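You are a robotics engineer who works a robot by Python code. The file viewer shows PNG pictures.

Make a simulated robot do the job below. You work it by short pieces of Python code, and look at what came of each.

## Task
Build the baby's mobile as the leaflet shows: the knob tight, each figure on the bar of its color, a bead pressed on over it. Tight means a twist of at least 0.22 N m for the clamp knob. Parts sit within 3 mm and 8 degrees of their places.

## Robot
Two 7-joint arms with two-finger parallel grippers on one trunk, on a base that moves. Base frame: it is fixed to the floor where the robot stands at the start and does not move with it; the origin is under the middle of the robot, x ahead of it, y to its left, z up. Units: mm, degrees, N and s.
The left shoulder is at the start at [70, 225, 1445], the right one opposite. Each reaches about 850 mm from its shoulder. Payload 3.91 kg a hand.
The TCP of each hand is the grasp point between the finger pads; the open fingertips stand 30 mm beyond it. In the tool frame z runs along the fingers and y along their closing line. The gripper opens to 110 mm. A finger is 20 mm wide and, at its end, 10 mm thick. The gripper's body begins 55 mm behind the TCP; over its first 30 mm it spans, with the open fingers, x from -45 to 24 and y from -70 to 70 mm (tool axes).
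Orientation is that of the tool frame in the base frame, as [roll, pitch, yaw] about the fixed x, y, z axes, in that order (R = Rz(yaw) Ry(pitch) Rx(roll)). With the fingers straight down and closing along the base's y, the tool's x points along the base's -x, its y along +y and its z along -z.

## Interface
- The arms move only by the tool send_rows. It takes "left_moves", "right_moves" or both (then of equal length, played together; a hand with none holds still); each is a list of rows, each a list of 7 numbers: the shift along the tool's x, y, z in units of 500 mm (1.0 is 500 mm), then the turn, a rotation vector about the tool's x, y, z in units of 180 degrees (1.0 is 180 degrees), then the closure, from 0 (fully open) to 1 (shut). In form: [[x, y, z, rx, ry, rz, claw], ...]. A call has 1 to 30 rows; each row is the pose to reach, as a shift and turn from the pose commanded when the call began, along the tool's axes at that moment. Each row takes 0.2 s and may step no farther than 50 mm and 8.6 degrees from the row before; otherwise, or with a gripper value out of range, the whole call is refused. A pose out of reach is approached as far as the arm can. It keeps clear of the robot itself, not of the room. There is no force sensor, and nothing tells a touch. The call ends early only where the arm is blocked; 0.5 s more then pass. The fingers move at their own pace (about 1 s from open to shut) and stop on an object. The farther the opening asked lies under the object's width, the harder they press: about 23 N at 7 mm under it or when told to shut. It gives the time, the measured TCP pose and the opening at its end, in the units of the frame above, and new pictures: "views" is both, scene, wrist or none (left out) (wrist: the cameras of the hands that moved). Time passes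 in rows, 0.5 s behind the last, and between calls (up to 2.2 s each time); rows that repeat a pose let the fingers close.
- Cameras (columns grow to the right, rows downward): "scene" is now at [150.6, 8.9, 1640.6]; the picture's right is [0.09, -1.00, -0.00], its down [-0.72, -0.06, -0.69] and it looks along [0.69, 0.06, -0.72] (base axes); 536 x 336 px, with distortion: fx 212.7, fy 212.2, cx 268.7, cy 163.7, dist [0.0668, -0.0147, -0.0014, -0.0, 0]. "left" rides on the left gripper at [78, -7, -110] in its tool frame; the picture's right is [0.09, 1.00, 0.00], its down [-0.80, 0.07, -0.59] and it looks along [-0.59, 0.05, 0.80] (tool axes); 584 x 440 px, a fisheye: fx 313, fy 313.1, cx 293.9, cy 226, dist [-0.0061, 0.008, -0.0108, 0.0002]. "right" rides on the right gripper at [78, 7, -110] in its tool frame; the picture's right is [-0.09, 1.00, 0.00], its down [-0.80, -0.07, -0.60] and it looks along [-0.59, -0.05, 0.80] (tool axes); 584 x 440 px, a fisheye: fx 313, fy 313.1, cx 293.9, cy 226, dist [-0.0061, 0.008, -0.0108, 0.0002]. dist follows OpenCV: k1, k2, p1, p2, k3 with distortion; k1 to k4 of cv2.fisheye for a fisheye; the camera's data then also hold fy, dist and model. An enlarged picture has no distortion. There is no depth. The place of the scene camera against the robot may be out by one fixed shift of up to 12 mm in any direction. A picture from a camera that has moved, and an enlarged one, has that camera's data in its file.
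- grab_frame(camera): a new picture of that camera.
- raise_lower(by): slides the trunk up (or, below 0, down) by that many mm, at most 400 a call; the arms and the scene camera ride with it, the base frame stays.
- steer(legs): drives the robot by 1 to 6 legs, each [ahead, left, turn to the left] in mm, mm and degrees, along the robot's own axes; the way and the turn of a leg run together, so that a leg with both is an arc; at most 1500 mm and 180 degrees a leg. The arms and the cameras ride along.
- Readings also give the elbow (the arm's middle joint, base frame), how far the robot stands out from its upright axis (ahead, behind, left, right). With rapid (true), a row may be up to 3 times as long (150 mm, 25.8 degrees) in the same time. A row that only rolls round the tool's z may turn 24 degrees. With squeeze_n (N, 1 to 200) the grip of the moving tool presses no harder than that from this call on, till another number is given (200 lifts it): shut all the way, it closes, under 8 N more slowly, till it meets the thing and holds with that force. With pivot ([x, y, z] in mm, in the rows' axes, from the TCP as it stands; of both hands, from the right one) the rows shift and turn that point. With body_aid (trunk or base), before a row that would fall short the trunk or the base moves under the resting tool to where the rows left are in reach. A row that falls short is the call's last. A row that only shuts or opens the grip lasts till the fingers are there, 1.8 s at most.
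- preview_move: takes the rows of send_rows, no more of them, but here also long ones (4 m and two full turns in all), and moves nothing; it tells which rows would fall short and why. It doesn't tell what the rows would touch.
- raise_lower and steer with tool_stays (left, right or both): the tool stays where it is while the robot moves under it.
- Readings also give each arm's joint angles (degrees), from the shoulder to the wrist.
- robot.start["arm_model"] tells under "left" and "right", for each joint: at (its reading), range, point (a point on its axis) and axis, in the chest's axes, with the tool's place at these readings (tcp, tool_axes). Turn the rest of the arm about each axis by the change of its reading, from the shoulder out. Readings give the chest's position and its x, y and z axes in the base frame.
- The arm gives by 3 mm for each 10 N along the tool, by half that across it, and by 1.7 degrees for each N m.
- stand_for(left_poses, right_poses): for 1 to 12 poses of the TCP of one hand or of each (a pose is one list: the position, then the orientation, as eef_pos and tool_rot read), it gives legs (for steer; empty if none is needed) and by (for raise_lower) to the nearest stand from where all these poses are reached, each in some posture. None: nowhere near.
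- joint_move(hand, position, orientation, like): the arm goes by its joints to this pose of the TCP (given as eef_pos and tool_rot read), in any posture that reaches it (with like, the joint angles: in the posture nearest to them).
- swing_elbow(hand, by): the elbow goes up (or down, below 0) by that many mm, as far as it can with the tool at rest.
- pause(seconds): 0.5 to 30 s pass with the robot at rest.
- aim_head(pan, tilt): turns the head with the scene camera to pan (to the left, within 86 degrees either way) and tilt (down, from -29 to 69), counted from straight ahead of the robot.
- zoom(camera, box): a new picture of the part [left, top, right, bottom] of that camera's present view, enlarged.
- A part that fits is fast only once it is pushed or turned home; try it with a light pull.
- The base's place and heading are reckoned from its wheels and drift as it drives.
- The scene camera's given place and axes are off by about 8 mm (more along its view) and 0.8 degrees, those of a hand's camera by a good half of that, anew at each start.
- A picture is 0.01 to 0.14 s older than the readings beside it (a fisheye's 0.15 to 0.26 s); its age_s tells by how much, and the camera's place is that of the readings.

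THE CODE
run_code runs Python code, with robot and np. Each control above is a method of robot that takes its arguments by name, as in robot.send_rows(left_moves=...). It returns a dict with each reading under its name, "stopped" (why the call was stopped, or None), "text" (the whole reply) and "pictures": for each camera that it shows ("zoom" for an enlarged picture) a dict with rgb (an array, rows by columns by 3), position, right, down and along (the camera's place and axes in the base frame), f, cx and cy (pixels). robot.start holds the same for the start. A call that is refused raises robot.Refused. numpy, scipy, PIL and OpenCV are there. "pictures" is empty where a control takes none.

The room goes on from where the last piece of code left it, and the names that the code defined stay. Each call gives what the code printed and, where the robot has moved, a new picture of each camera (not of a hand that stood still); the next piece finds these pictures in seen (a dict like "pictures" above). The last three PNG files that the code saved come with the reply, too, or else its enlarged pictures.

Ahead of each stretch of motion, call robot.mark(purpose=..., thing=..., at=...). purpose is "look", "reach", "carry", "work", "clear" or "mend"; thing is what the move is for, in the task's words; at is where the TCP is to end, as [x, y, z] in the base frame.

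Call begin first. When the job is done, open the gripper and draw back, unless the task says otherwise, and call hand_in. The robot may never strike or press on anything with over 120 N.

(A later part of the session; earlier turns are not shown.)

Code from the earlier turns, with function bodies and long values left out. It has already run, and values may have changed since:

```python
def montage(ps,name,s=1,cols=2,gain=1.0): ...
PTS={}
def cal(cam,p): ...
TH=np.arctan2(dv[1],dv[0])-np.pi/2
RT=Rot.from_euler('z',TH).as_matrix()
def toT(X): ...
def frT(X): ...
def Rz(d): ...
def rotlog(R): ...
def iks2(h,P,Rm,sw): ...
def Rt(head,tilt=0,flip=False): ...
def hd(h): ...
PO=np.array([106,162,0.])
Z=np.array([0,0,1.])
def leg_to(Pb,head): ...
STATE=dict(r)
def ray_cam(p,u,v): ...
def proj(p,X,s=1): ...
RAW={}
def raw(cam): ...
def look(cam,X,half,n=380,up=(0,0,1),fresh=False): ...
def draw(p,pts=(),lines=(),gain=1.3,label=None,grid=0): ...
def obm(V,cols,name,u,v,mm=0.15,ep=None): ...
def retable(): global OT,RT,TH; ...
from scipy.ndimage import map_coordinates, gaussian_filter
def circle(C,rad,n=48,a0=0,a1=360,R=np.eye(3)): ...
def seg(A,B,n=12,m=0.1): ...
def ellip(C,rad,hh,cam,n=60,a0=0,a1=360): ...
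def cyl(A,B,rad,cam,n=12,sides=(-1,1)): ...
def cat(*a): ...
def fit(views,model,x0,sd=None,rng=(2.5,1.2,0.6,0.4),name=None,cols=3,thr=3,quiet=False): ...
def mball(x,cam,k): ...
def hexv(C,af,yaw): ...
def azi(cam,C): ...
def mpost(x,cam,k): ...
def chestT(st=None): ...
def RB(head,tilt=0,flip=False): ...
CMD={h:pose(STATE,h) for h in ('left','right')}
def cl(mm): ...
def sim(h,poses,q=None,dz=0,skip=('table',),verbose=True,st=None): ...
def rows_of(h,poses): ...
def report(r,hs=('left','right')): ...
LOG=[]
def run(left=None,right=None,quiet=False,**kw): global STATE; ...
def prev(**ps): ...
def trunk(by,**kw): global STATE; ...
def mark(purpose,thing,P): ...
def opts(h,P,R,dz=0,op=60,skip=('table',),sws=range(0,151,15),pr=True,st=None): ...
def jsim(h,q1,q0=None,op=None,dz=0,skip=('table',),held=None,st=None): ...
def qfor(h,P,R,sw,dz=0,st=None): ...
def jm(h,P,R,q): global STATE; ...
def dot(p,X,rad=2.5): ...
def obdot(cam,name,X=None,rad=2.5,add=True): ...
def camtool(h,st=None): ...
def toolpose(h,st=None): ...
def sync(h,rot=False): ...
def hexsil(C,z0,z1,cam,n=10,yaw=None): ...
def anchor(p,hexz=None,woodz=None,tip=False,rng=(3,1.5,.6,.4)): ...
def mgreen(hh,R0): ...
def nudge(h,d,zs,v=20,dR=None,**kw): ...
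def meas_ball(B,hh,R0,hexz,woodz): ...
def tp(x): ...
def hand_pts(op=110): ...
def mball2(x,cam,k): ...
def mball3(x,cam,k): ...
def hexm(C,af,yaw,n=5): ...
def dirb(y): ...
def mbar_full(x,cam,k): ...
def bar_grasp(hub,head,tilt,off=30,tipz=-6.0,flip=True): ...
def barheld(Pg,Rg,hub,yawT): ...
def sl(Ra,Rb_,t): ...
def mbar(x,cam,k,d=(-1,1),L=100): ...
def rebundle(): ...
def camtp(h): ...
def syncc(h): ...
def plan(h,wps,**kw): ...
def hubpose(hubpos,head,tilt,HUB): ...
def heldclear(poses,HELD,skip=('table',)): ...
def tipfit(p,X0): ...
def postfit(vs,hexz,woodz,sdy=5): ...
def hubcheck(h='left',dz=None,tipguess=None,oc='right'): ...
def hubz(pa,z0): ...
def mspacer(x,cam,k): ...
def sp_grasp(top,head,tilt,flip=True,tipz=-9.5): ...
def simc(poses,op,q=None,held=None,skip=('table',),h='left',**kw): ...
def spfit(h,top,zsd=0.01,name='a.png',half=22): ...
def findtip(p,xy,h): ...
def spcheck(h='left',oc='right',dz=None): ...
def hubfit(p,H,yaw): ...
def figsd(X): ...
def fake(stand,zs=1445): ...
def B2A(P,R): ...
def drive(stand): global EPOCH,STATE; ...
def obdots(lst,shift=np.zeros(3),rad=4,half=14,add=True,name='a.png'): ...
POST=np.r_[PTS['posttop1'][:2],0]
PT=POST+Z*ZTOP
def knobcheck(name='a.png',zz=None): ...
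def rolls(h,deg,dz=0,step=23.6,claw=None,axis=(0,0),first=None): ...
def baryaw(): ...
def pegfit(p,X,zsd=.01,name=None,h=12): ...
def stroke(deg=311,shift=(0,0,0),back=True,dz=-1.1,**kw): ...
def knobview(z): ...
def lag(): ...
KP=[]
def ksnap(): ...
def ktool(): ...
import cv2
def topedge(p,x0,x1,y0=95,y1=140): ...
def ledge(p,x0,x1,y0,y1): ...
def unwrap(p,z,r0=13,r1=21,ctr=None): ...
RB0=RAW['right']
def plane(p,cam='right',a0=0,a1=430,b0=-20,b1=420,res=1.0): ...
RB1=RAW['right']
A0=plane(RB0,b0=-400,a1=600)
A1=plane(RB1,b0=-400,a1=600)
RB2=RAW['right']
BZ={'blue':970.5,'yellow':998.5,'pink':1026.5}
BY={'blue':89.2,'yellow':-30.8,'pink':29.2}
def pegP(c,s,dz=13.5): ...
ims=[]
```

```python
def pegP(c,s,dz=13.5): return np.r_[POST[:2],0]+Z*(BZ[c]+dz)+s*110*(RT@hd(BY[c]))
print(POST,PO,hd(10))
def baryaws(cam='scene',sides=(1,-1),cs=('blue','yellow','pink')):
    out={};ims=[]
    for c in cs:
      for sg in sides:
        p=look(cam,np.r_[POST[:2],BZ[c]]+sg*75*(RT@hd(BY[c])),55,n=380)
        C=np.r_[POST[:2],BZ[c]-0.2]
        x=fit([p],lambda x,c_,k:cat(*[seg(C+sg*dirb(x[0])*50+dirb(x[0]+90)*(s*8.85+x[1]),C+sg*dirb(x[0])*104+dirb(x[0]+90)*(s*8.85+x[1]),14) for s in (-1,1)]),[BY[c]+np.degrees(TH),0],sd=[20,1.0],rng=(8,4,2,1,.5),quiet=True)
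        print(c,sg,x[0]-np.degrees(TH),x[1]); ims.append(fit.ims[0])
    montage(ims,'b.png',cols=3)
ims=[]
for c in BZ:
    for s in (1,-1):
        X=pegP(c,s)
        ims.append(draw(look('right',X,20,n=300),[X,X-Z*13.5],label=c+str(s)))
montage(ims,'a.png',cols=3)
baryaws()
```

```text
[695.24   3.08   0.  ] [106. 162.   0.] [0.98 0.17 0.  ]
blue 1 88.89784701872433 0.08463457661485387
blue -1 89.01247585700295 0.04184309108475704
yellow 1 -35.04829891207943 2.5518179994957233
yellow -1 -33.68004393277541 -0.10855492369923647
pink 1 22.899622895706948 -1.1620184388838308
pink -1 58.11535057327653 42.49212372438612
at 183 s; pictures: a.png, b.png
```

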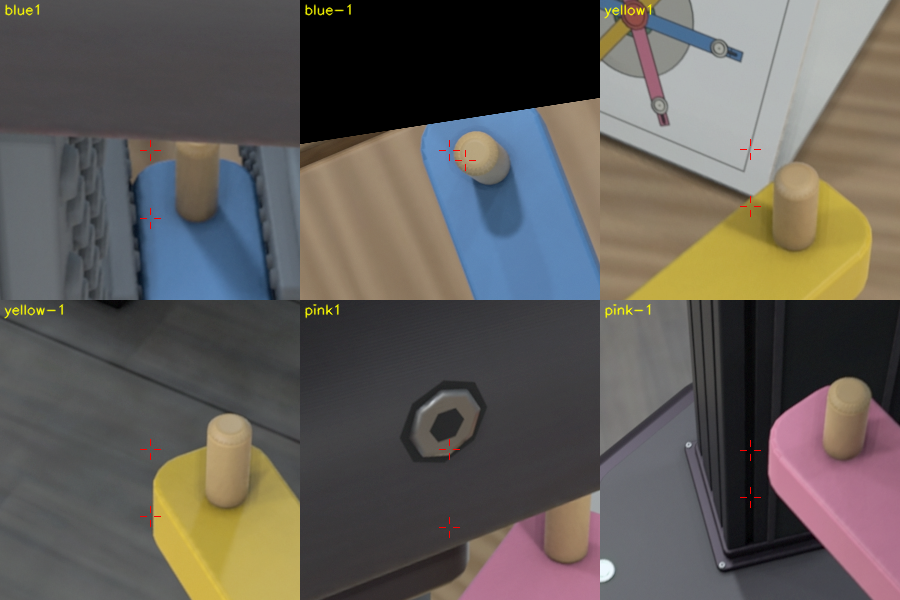

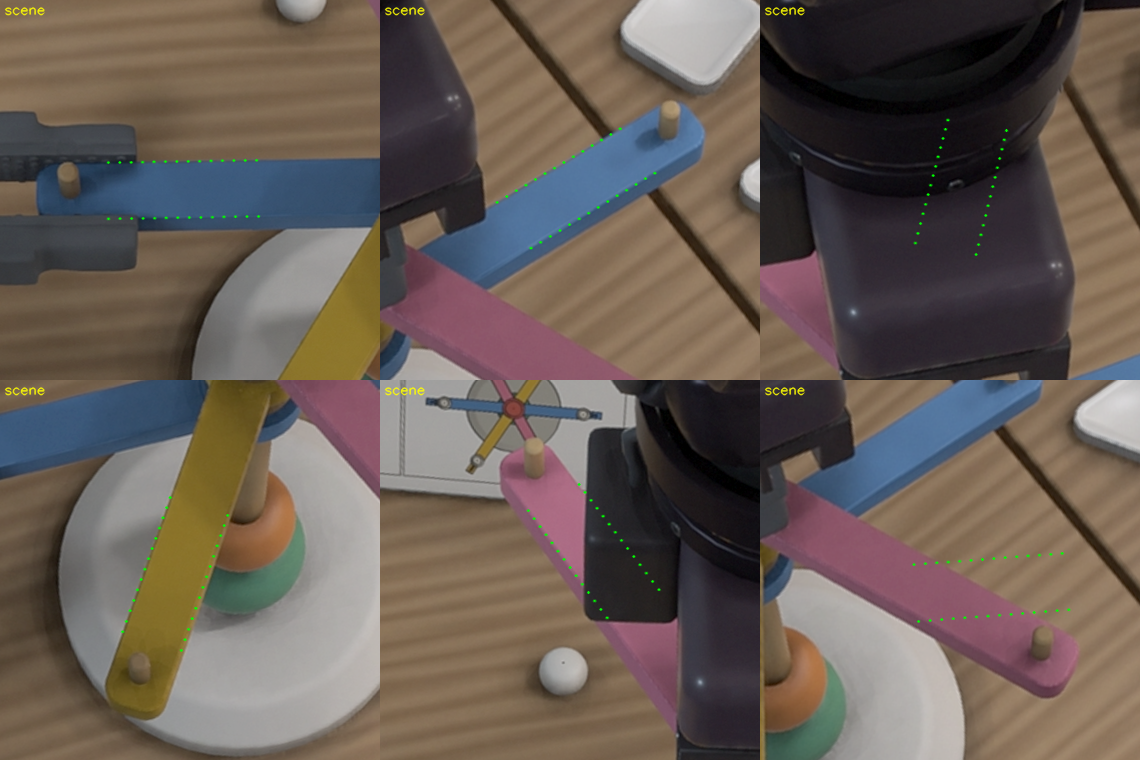

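```python
BY.update(blue=89.0,yellow=-33.7,pink=24.0)
def pegmeas(c,s,cams=('scene','right'),it=2):
    X=pegP(c,s); res=[]
    for cam in cams:
        x=X.copy()
        for i in range(it):
            p=look(cam,x-Z*6,16,n=300); x=fit([p],lambda x,c_,k:cat(cyl(x-Z*1.5,x-Z*11,3.0,c_,8),circle(x-Z*0.5,2.75,8,azi(c_,x)+115,azi(c_,x)+245)),x,sd=[4,4,.01],rng=(3,1.5,.6,.4),quiet=True)
        pegmeas.ims.append(fit.ims[0]); res.append(x); print(c,s,cam,toT(x))
    return res
pegmeas.ims=[]
M={}
M['p-']=pegmeas('pink',-1); M['p+']=pegmeas('pink',1,('scene',)); M['y-']=pegmeas('yellow',-1); M['y+']=pegmeas('yellow',1,('right',)); M['b+']=pegmeas('blue',1,('scene',)); M['b-']=pegmeas('blue',-1,('scene',))
montage(pegmeas.ims,'a.png',cols=4)
def ang(a,b): d=toT(a)-toT(b); return np.degrees(np.arctan2(d[1],d[0])),np.linalg.norm(d[:2]),(toT(a)+toT(b))/2
print('pink',ang(M['p+'][0],M['p-'][0])); print('yellow',ang(M['y+'][0],M['y-'][1])); print('blue',ang(M['b+'][0],M['b-'][0]))
```

```text
pink -1 scene [   4.43  118.55 1040.  ]
pink -1 right [   6.78  115.8  1040.  ]
pink 1 scene [ 202.76  209.1  1040.  ]
yellow -1 scene [  14.6   221.47 1012.  ]
yellow -1 right [  14.    221.47 1012.  ]
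yellow 1 right [ 196.59   98.06 1012.  ]
blue 1 scene [107.88 270.63 984.  ]
blue -1 scene [103.64  51.23 984.  ]
pink (np.float64(24.539361653540354), np.float64(218.0185162307071), array([ 103.6 ,  163.82, 1040.  ]))
yellow (np.float64(-34.05496528351581), np.float64(220.39666052299856), array([ 105.3 ,  159.77, 1012.  ]))
blue (np.float64(88.89333053174978), np.float64(219.43996313745282), array([105.76, 160.93, 984.  ]))
at 183 s; pictures: a.png
```

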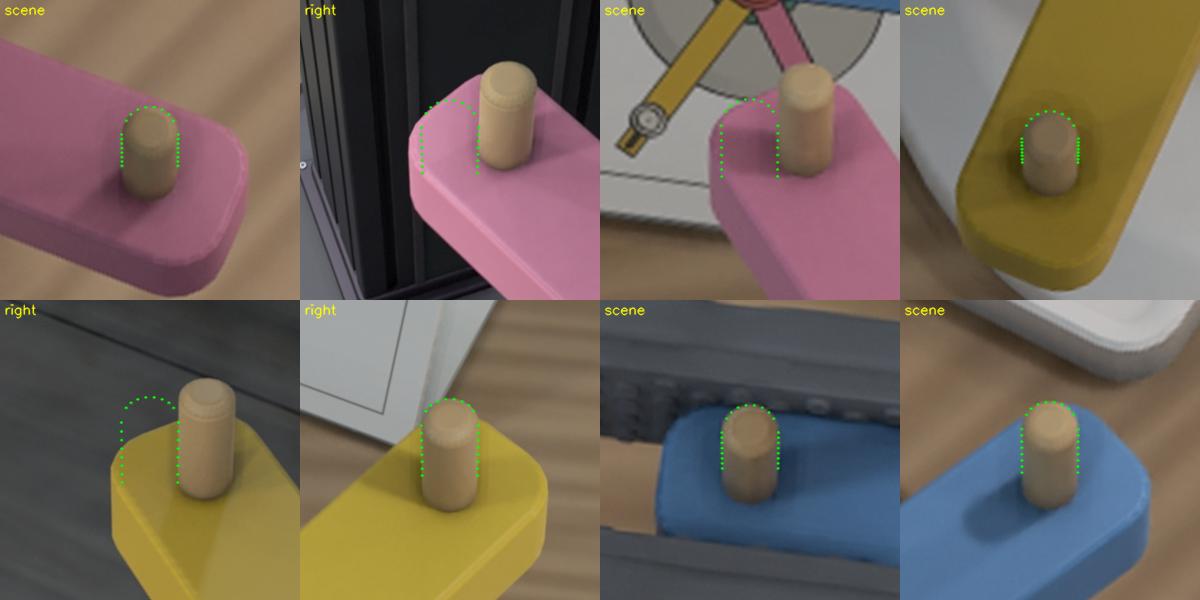

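```python
import os,glob
print(sorted(glob.glob('*.*')))
print({k:np.round(toT(v),1) for k,v in PTS.items()})
print(STATE['text'])
raw('right'); RB3=RAW['right']; print({k:v for k,v in RB3.items() if k!='rgb'})
def ov(p):
    pts=[pegP(c,s) for c in BZ for s in (1,-1)]+[v for v in PTS.values()]
    pc=cal('right',p); im=cv2.resize(draw(dict(p,cam='right')),None,fx=1.5,fy=1.5,interpolation=cv2.INTER_CUBIC)
    for X in pts:
        u,v=(proj(pc,X)+0.5)*1.5-0.5
        if 0<u<900 and 0<v<700: cv2.circle(im,(int(u*16),int(v*16)),24,(0,255,0),-1,cv2.LINE_AA,4)
    return im
BY.update(blue=88.9,yellow=-33.6,pink=22.7)
montage([ov(p) for p in (RB0,RB1,RB2,RB3)],'a.png')
```

```text
['a.png', 'b.png', 'c.png', 'now.json', 'printed.txt']
{'beadA': array([ 37.1, 461.6, 775.3]), 'beadB': array([ 41.6, 599.5, 775.2]), 'beadC': array([148.8, 548.3, 775.3]), 'leaf1': array([485.6, 425. , 846.4]), 'leaf2': array([455.5, 327.4, 847.9]), 'leaf3': array([415. , 339.3, 772.4]), 'orangetop': array([156. , 369.9, 790.3]), 'posttop0': array([ 105.3,  161.7, 1040.1]), 'rackc': array([ 76.2, 343.6, 888.3]), 'rackc2': array([ 58.9, 343.4, 888.2]), 'rp1': array([ 67.5, 383.5, 898.4]), 'rp2': array([ 67.7, 433.4, 898.3]), 'rp3': array([ 67.6, 483. , 898.3]), 'rp4': array([ 67.6, 532.6, 898.4]), 'rp5': array([ 67.5, 582.5, 898.4]), 'yhole': array([319.6, 372.8, 771.5]), 'ypeg1': array([318.9, 263.2, 785. ]), 'beadD': array([278.2, 184.2, 775.3]), 'beadE': array([294.9, 132.9, 775.3]), 'ypeg2': array([320.7, 482.7, 785. ]), 'beadF': array([609.8, 611.2, 775.3]), 'greentop': array([534.2, 604.2, 799.2]), 'leafI': array([466.7, 531.8, 771. ]), 'sp2': array([444.2, 598.6, 775.5]), 'knobtop': array([305.5,  65.7, 783.3]), 'bluehub': array([237.1, 604.8, 771.5]), 'bluepeg': array([346.9, 603.3, 784.8]),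 'pinkhub': array([483.5,  32.7, 771.5]), 'posttop1': array([ 105.3,  161.2, 1040.1])}
clock: 183.2
left_eef_pos: [625.9, 100.8, 967.2]
left_tool_rot: [-178.1, -88.2, -56.1]
left_opening: 17.3
left_joint angles: [54.8, 53.0, -109.1, 98.7, 13.5, 44.1, -131.2]
left_elbow: [251.7, 351.9, 1197.8]
right_eef_pos: [697.3, 1.6, 1062.9]
right_tool_rot: [-180.0, -0.2, -64.7]
right_opening: 34.0
right_joint angles: [113.0, 30.5, -112.7, 122.9, -70.7, 10.8, 101.5]
right_elbow: [813.9, -246.3, 1418.2]
right joints allow a turn about the tool's z of: [70.0, -280.0]
trunk travel left (down, up): [-815.0, 125.0]
robot x, y, heading: [339.1, -146.5, 36.6]
stands out: [434.0, 265.0, 529.0, 433.0]
chest position: [344.6, -143.2, 1320.1]
chest axes: [[0.8026, 0.5965, -0.0033], [-0.5965, 0.8026, -0.0003], [0.0025, 0.0022, 1.0]]
head pan, tilt: [-0.1, 48.1]
{'position': array([ 724.1,  -70.1, 1173.3]), 'right': array([-0.94, -0.35, -0.  ]), 'down': array([-0.28,  0.76,  0.59]), 'along': array([-0.21,  0.56, -0.81]), 'f': 313.0, 'cx': 293.9, 'cy': 226.0, 'fy': 313.1, 'dist': array([-0.01,  0.01, -0.01,  0.  ]), 'model': 'fisheye', 'age_s': 0.181}
at 183 s; pictures: a.png
```

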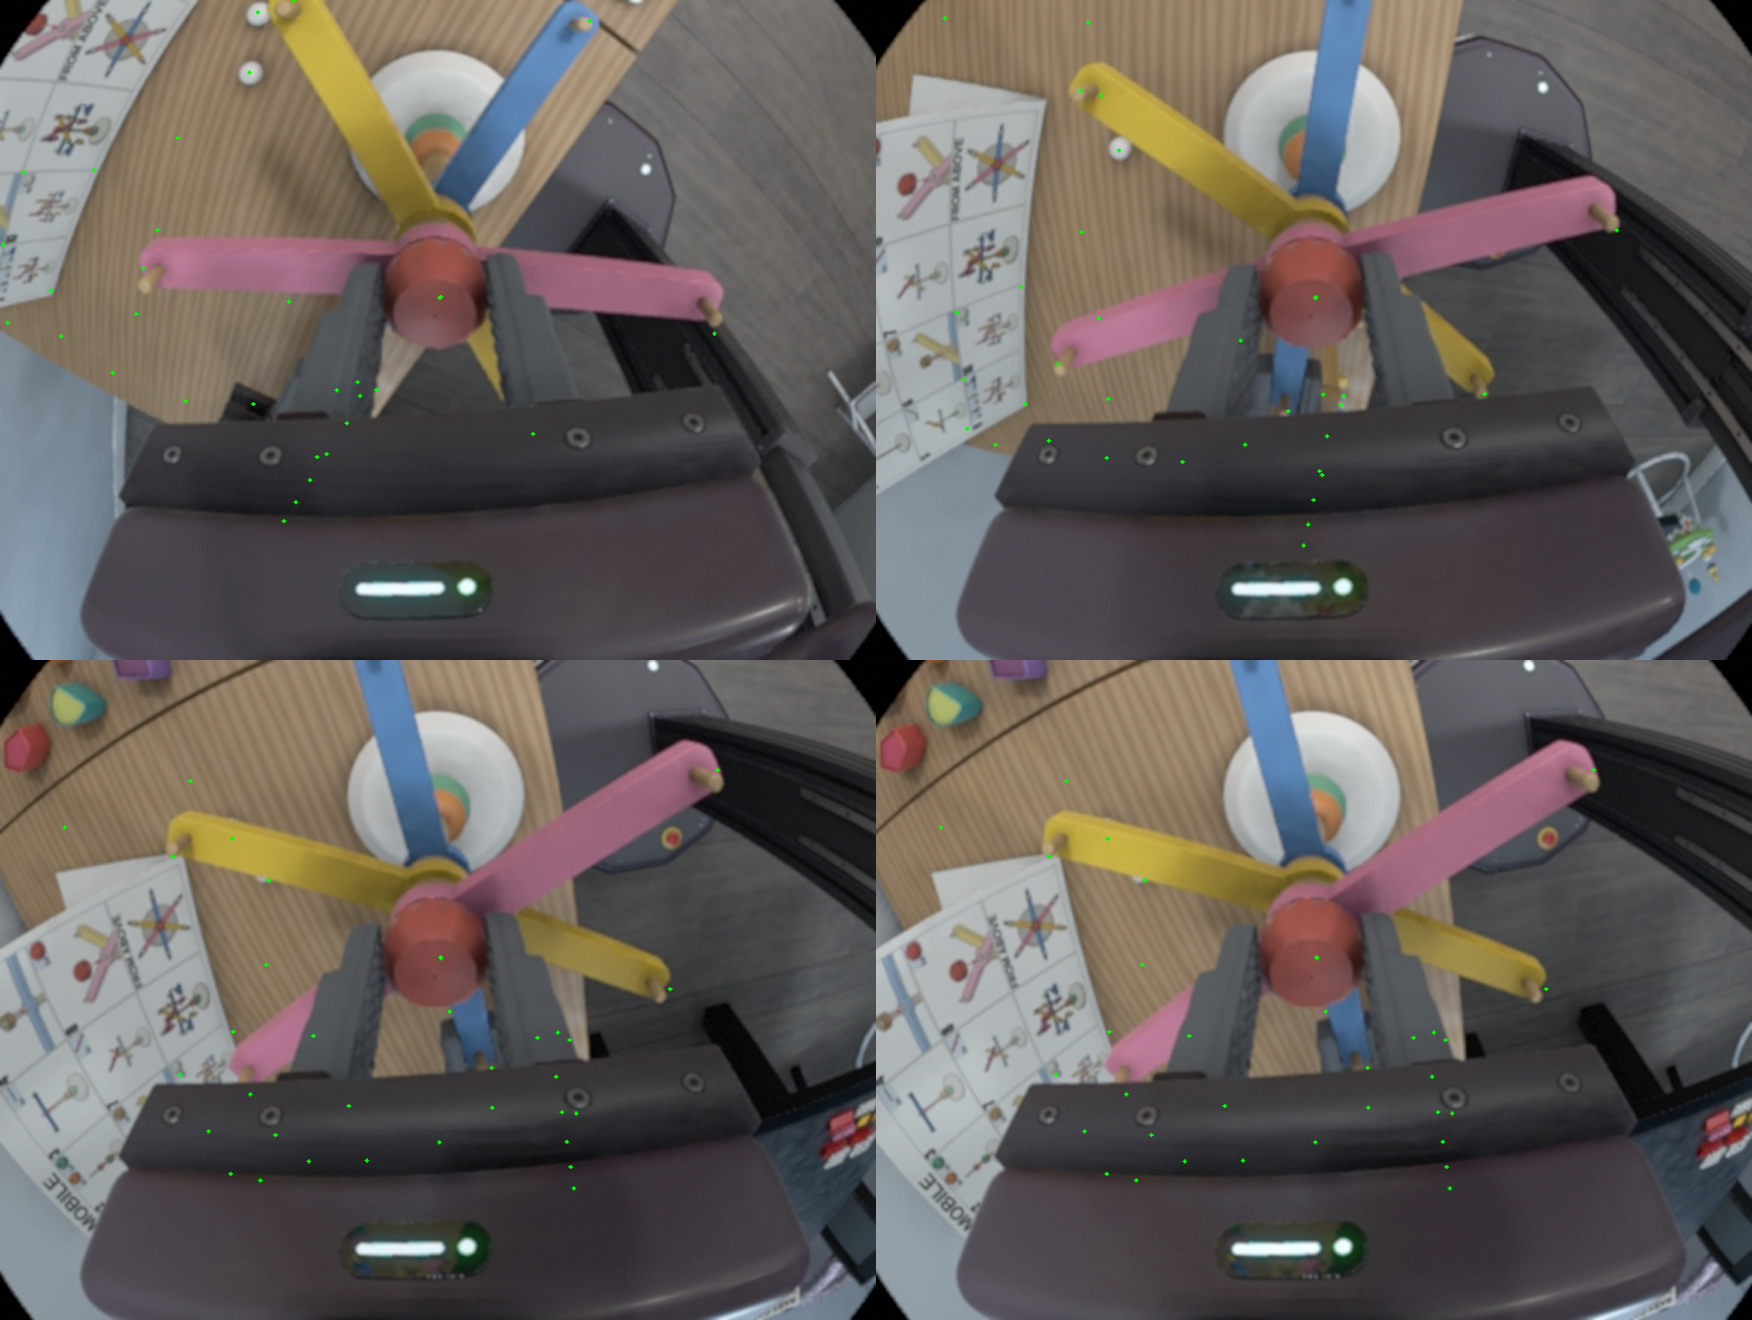

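```python
print(open('now.json').read()[:600])
print([p['age_s'] for p in (RB0,RB1,RB2,RB3)])
r=robot.pause(seconds=0.5); STATE=dict(r); RAW.clear(); report(r); print(lag())
raw('right'); RB4=RAW['right']; print(RB4['age_s'])
montage([ov(p) for p in (RB3,RB4)],'a.png')
```

```text
{"scene": "pics/585_scene", "right": "pics/585_right", "left": "pics/585_left"}
[0.198, 0.198, 0.181, 0.181]
t 183.7 stopped None chest z 1320.0
  left T [107.96 280.87 967.2 ] err [ 0.84 -1.28  1.56] [-0.4   0.15 -0.37] open 17.3 q [  55.   53. -109.   99.   14.   44. -131.] sw 99
  right T [ 106.08  158.76 1062.9 ] err [ 0.08 -1.07  1.56] [-0.13  0.05  0.28] open 34.0 q [ 113.   30. -113.  123.  -71.   11.  102.] sw 135
-0.25152955340037153
0.191
at 184 s; pictures: scene, a.png
```

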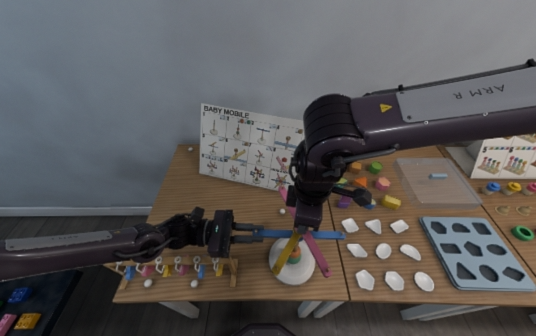

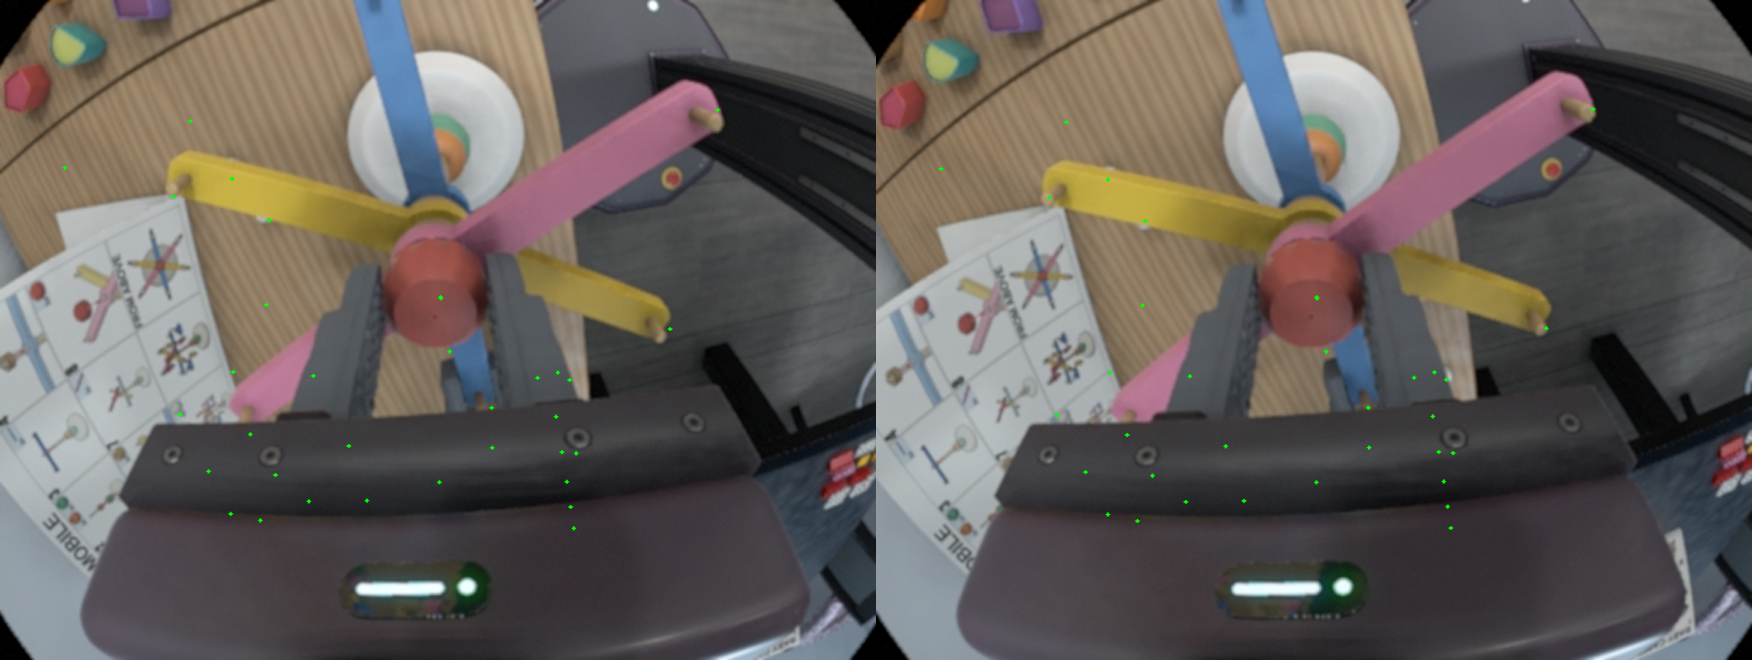

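```python
ksnap()
def edge(p,x0,x1,y0,y1):
    g=gaussian_filter(p['rgb'].astype(float),(1,0,0))[y0:y1,x0:x1].mean(1); d=np.linalg.norm(np.diff(g,axis=0),axis=1); i=d.argmax(); j=np.arange(max(i-3,0),min(i+4,len(d))); w=(d[j]-0.3*d[i]).clip(0); return round(y0+(j*w).sum()/w.sum(),2)
for k in KP:
    p=k[0]; print('knobtop rim',edge(p,200,240,112,130),edge(p,380,400,110,130),'pink topR',edge(p,500,540,340,385),'pink bottom',edge(p,260,340,535,559),'L',edge(p,20,50,535,559),'R',edge(p,490,540,495,530), 'cam z',cal('left',p)['position'][2], p['mm'])
montage([draw(k[0]) for k in KP],'a.png',cols=3)
montage([draw(look('left',POST+Z*z,h,n=560)) for z,h in ((995,40),(900,60),(810,90))]+[draw(look('scene',POST+Z*z,h,n=560)) for z,h in ((995,40),(870,60),(790,90))],'b.png',cols=3)
```

```text
lag -0.25152955340037153 open 34.0
knobtop rim 114.78 110.78 pink topR 343.1 pink bottom 548.88 L 555.84 R 510.5 cam z 1048.6042207497476 0.08571428571428572
knobtop rim 113.94 116.15 pink topR 381.29 pink bottom 551.2 L 556.46 R 513.65 cam z 1048.5051897969634 0.08571428571428572
knobtop rim 117.24 114.88 pink topR 375.91 pink bottom 551.03 L 555.94 R 514.61 cam z 1048.407018863062 0.08571428571428572
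knobtop rim 117.93 117.53 pink topR 375.73 pink bottom 551.84 L 555.37 R 516.52 cam z 1048.5060619724973 0.08571428571428572
knobtop rim 119.2 118.81 pink topR 382.62 pink bottom 553.81 L 555.73 R 519.59 cam z 1048.5051922852624 0.08571428571428572
knobtop rim 118.86 118.52 pink topR 382.72 pink bottom 553.46 L 554.98 R 519.65 cam z 1048.5049771772256 0.08571428571428572
at 184 s; pictures: a.png, b.png
```

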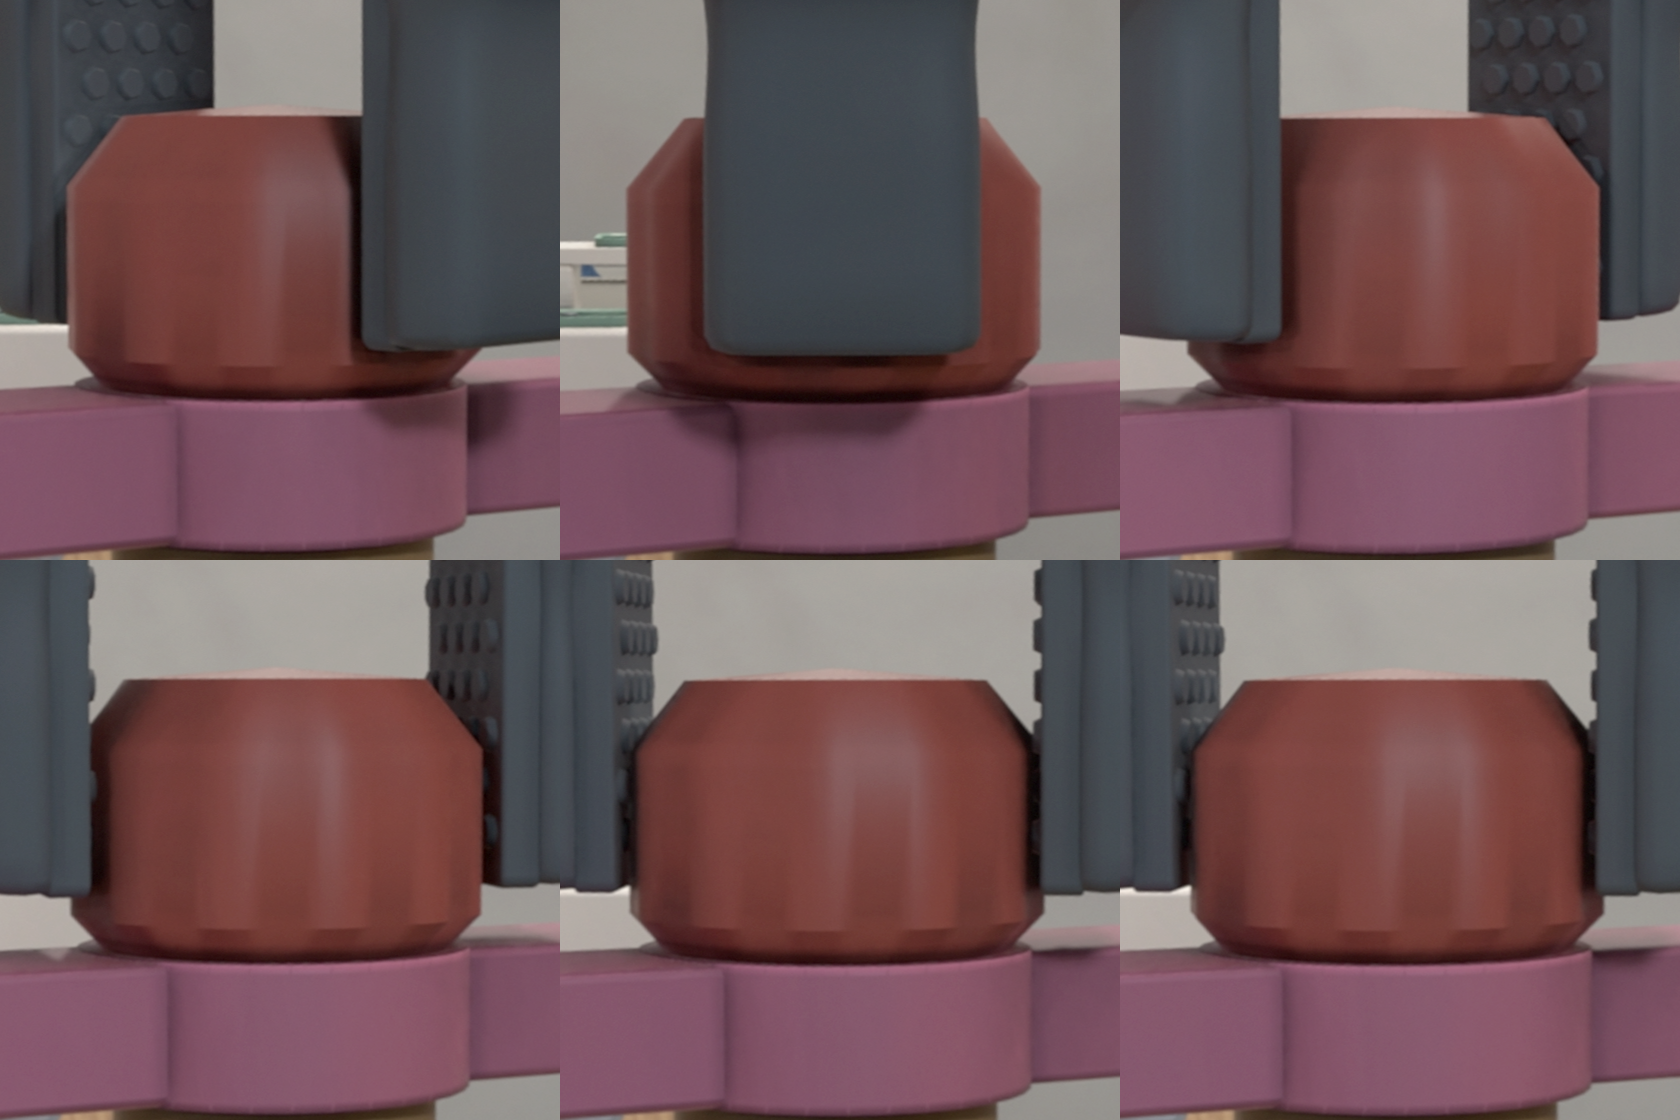

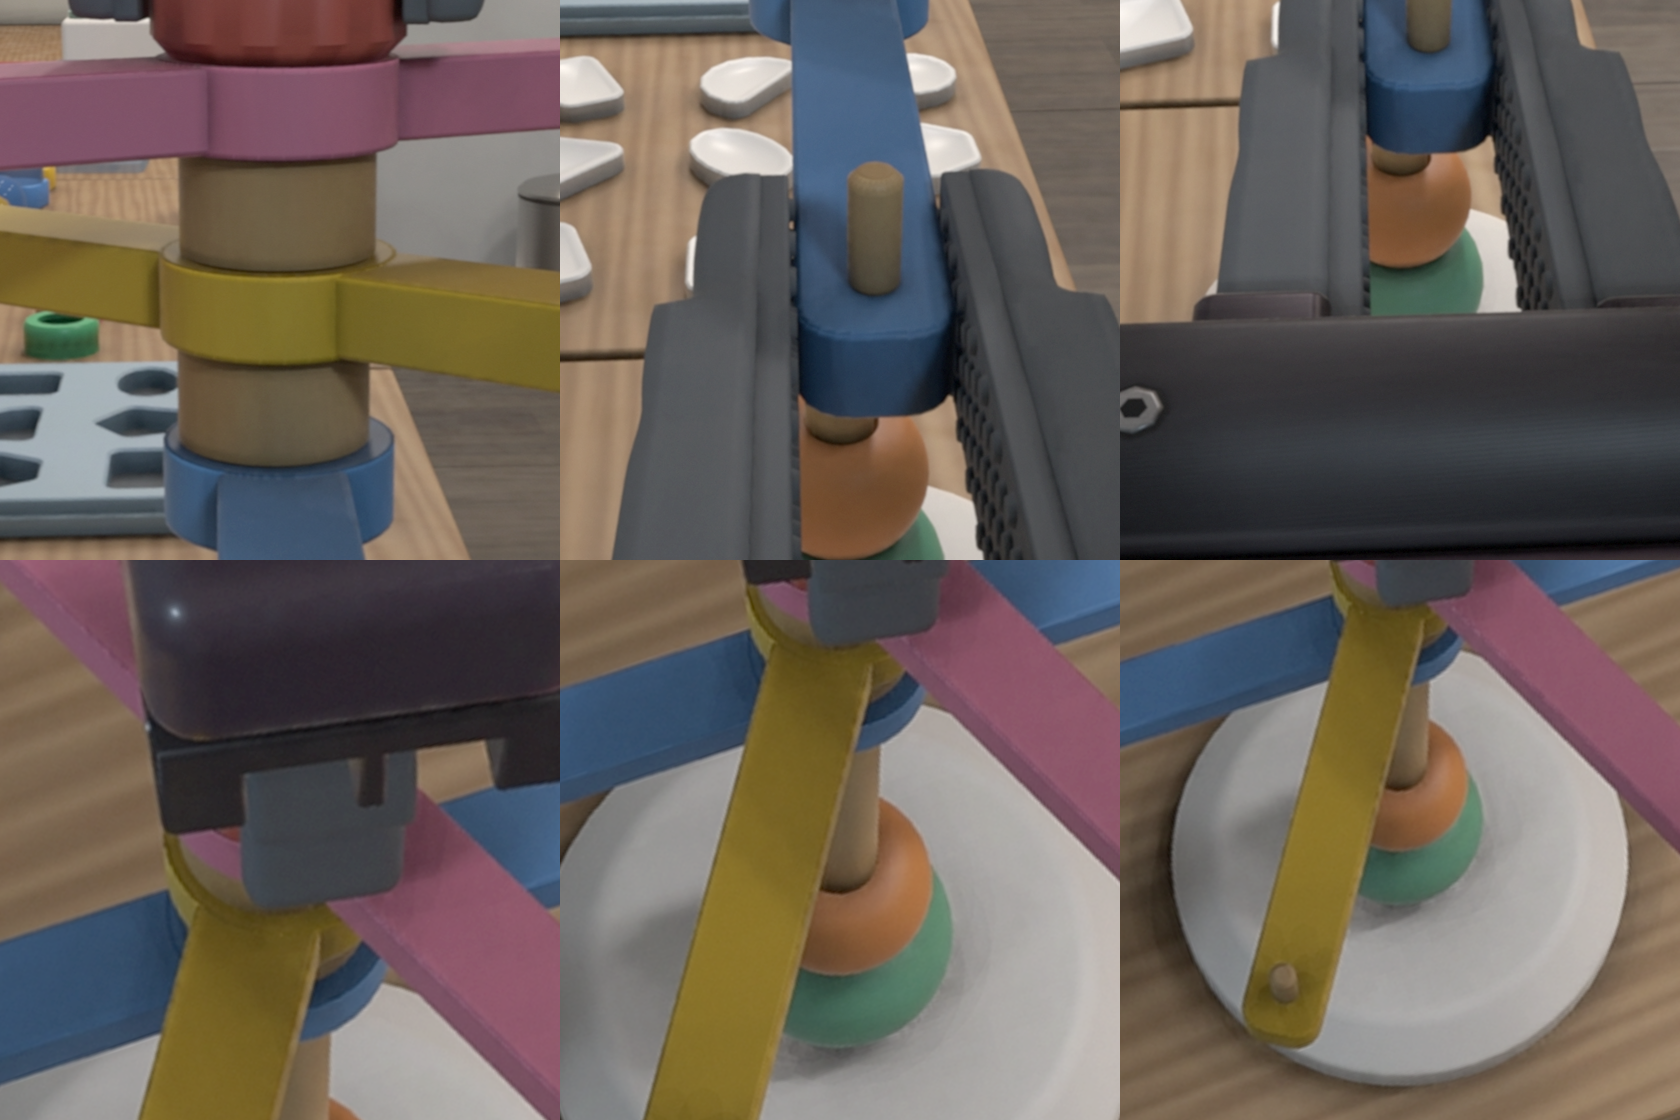

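```python
def yaws(which=(('pink',-1),('yellow',-1),('blue',-1),('blue',1)),show=True):
    pegmeas.ims=[]; o={}
    for c,s in which:
        X=pegP(c,s); x=X.copy()
        for i in range(2):
            p=look('scene',x-Z*6,18,n=280); x=fit([p],lambda x,c_,k:cat(cyl(x-Z*1.5,x-Z*11,3.0,c_,8),circle(x-Z*0.5,2.75,8,azi(c_,x)+115,azi(c_,x)+245)),x,sd=[4,4,.01],rng=(3,1.5,.6,.4),quiet=True)
        o[c,s]=toT(x); pegmeas.ims.append(fit.ims[0])
    C=(o['blue',1]+o['blue',-1])/2 if ('blue',1) in o and ('blue',-1) in o else toT(POST)
    for (c,s),x in o.items():
        d=(x-C)*s; print(c,s,x,'yaw',round(np.degrees(np.arctan2(d[1],d[0])),2),'r',round(np.linalg.norm(d[:2]),1))
    print('centre',C)
    if show: montage(pegmeas.ims,'b.png',cols=4)
    return o
o=yaws()
P0,R0=CMD['right']; print('closing line T yaw',np.degrees(np.arctan2(*(RT.T@R0[:,1])[[1,0]])))
raw('right'); RBa=RAW['right']
P1=P0-Z*14
mark('mend','turn the dragged pink bar back to its place',P1)
pl=[(P0,R0,cl(90)),(P0-Z*8,R0@Rz(-3),cl(90)),(P1,R0@Rz(-6),cl(90))]+[(P1,R0@Rz(-a),cl(90)) for a in (8.5,10.5,12.3,13.7,14)]
r=run(right=pl)
print(lag()); BY.update(pink=25.5,yellow=-32.5); o=yaws()
montage([draw(look('left',POST+Z*1020,70,n=560)),draw(look('right',POST+Z*1022,70,n=560))],'a.png')
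```

```text
pink -1 [   4.18  119.05 1040.  ] yaw 22.43 r 109.9
yellow -1 [  14.68  221.53 1012.  ] yaw -33.62 r 109.4
blue -1 [103.83  51.24 984.  ] yaw 89.0 r 109.8
blue 1 [107.66 270.71 984.  ] yaw 89.0 r 109.8
centre [105.74 160.98 984.  ]
closing line T yaw 168.20000000000002
t 186.4 stopped None chest z 1318.8
  right T [ 105.77  161.36 1050.1 ] err [-1.72  0.83  2.76] [ 0.23  0.19 -0.62] open 89.9 q [ 113.   30. -115.  122.  -68.    9.   88.] sw 136
0.7381825291352119
pink -1 [   6.2   114.55 1040.  ] yaw 24.99 r 109.8
yellow -1 [  13.76  220.26 1012.  ] yaw -32.81 r 109.5
blue -1 [104.38  51.21 984.  ] yaw 89.28 r 109.8
blue 1 [107.14 270.69 984.  ] yaw 89.28 r 109.8
centre [105.76 160.95 984.  ]
at 186 s; pictures: scene, right, b.png, a.png
```

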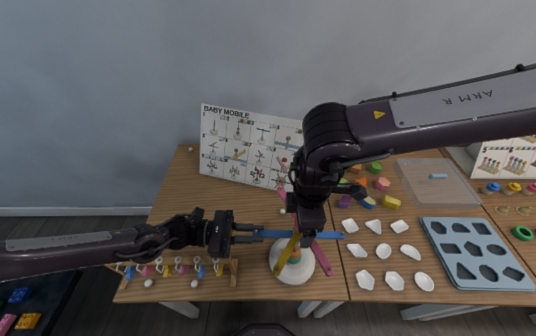

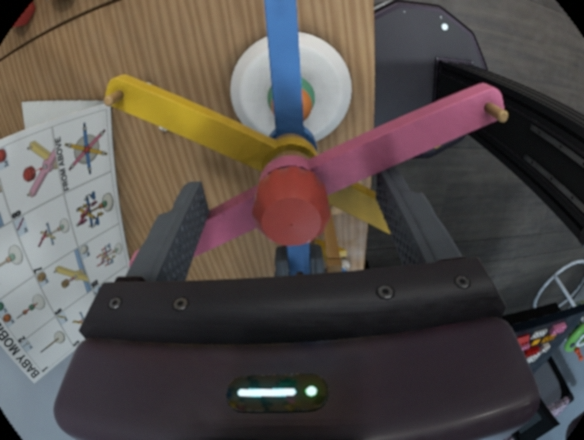

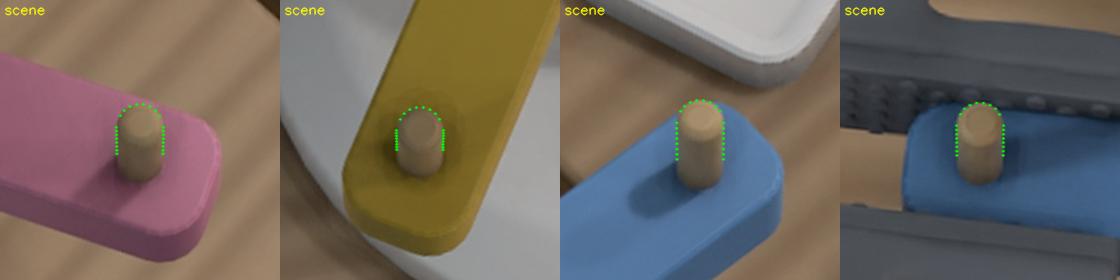

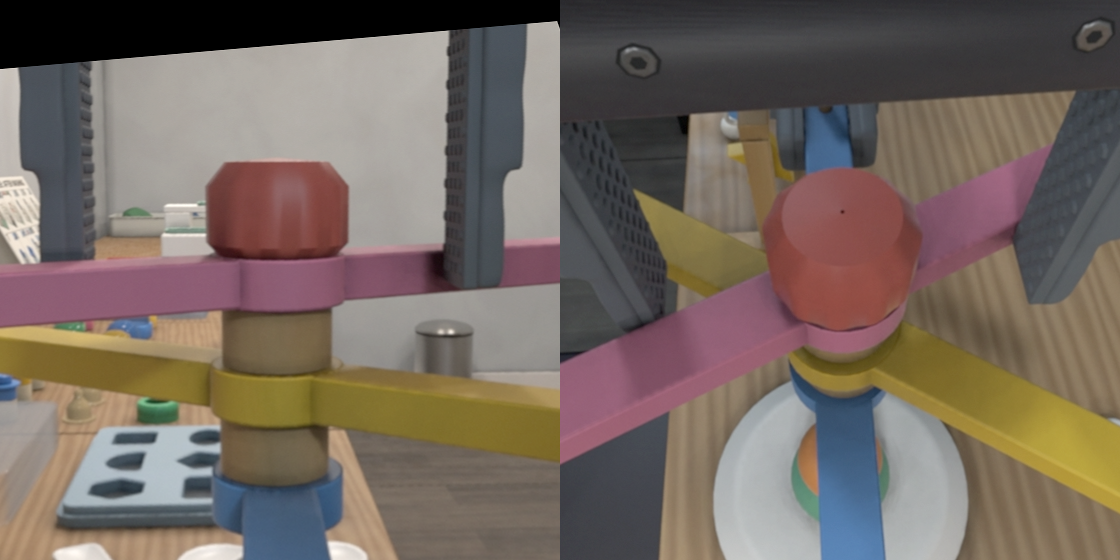

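```python
P0,R0=CMD['right']
r=run(right=[(P0,R0@Rz(-a),cl(90)) for a in (1.7,3.4,5.1,6.6,7.0)])
print(lag()); BY.update(pink=31.5,yellow=-30.5); o=yaws(); ksnap()
montage([draw(KP[-2][0]),draw(KP[-1][0])],'a.png')
```

```text
t 187.5 stopped None chest z 1318.8
  right T [ 105.63  161.34 1050.3 ] err [-1.82  0.73  2.96] [ 0.42  0.   -0.82] open 90.0 q [ 113.   30. -116.  123.  -67.    9.   82.] sw 136
0.8932533167964928
pink -1 [  12.46  103.03 1040.  ] yaw 31.82 r 109.9
yellow -1 [  13.11  219.25 1012.  ] yaw -32.17 r 109.5
blue -1 [104.43  51.22 984.  ] yaw 89.28 r 109.7
blue 1 [107.18 270.69 984.  ] yaw 89.28 r 109.7
centre [105.8  160.95 984.  ]
lag 0.8932533167964928 open 90.0
at 188 s; pictures: scene, right, b.png, a.png
```

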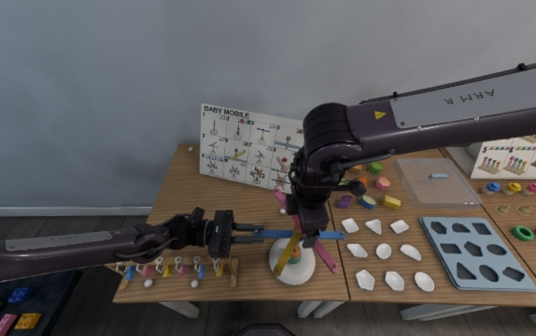

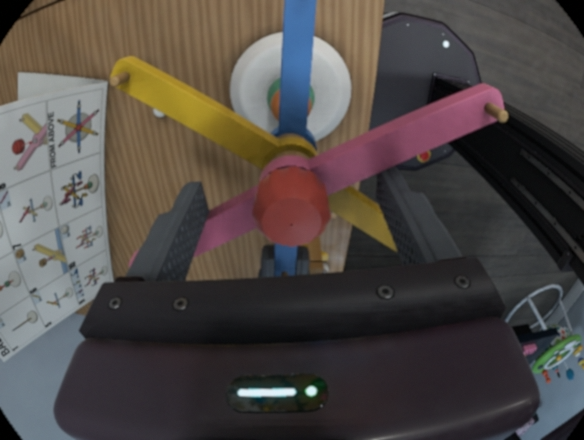

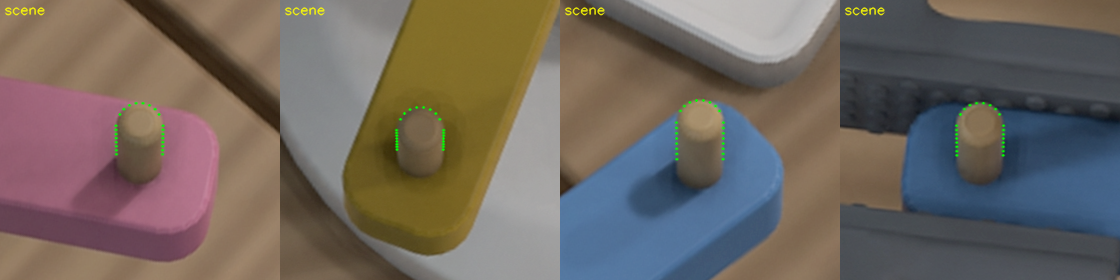

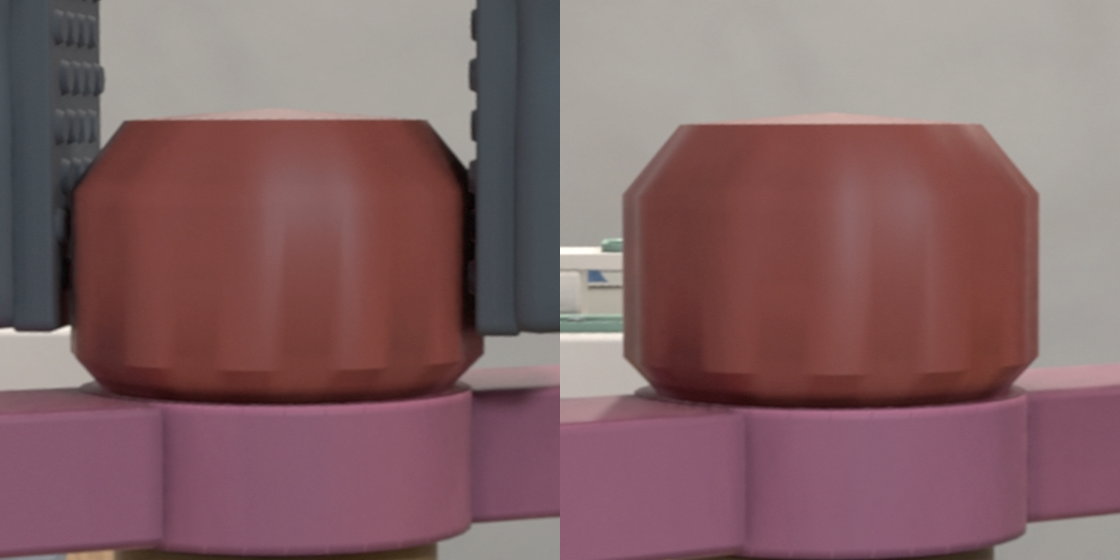

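```python
P0,R0=CMD['right']; Pm,Rm=camtp('right')
K=knobview(1049.6)
P1=P0+Z*13.5+R0@np.array([K[0],K[1],0])*0.7; print(toT(P1))
R1=R0@Rz(-5)
mark('work','turn the clamp knob tight',P1)
pl=[(P0+Z*2,R0@Rz(3),cl(90)),(P0+Z*11,R0@Rz(2),cl(90)),(P1,R1,cl(55)),(P1,R1,1.0)]+[(P1,R1@Rz(a),1.0) for a in (20,40,46,46.5)]
r=run(right=pl,squeeze_n=22)
print(lag()); BY.update(pink=29,yellow=-33); o=yaws(); ksnap()
montage([unwrap(k[1],1030) for k in KP[-2:]]+[unwrap(k[1],1044.5) for k in KP[-2:]],'a.png',cols=1)
montage([draw(KP[-2][0]),draw(KP[-1][0])],'c.png')
```

```text
knob in tool [-1.81  0.78  1.09] [-1.6   1.02  0.  ]
blue bar yaw T 89.67898551082114 -0.4937685862161381
[ 105.91  160.83 1060.84]
t 190.0 stopped None chest z 1318.4
  right T [ 105.63  161.84 1063.7 ] err [-0.83  0.64  2.86] [ 0.11 -0.09  0.08] open 34.2 q [ 114.   30. -114.  123.  -69.   11.  123.] sw 137
-0.10156526758085146
pink -1 [  10.78  105.95 1040.  ] yaw 30.06 r 109.9
yellow -1 [  14.36  220.91 1012.  ] yaw -33.21 r 109.4
blue -1 [103.81  51.27 984.  ] yaw 88.92 r 109.8
blue 1 [107.96 270.73 984.  ] yaw 88.92 r 109.8
centre [105.89 161.   984.  ]
lag -0.10156526758085146 open 34.2
at 190 s; pictures: scene, right, b.png, a.png, c.png
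```

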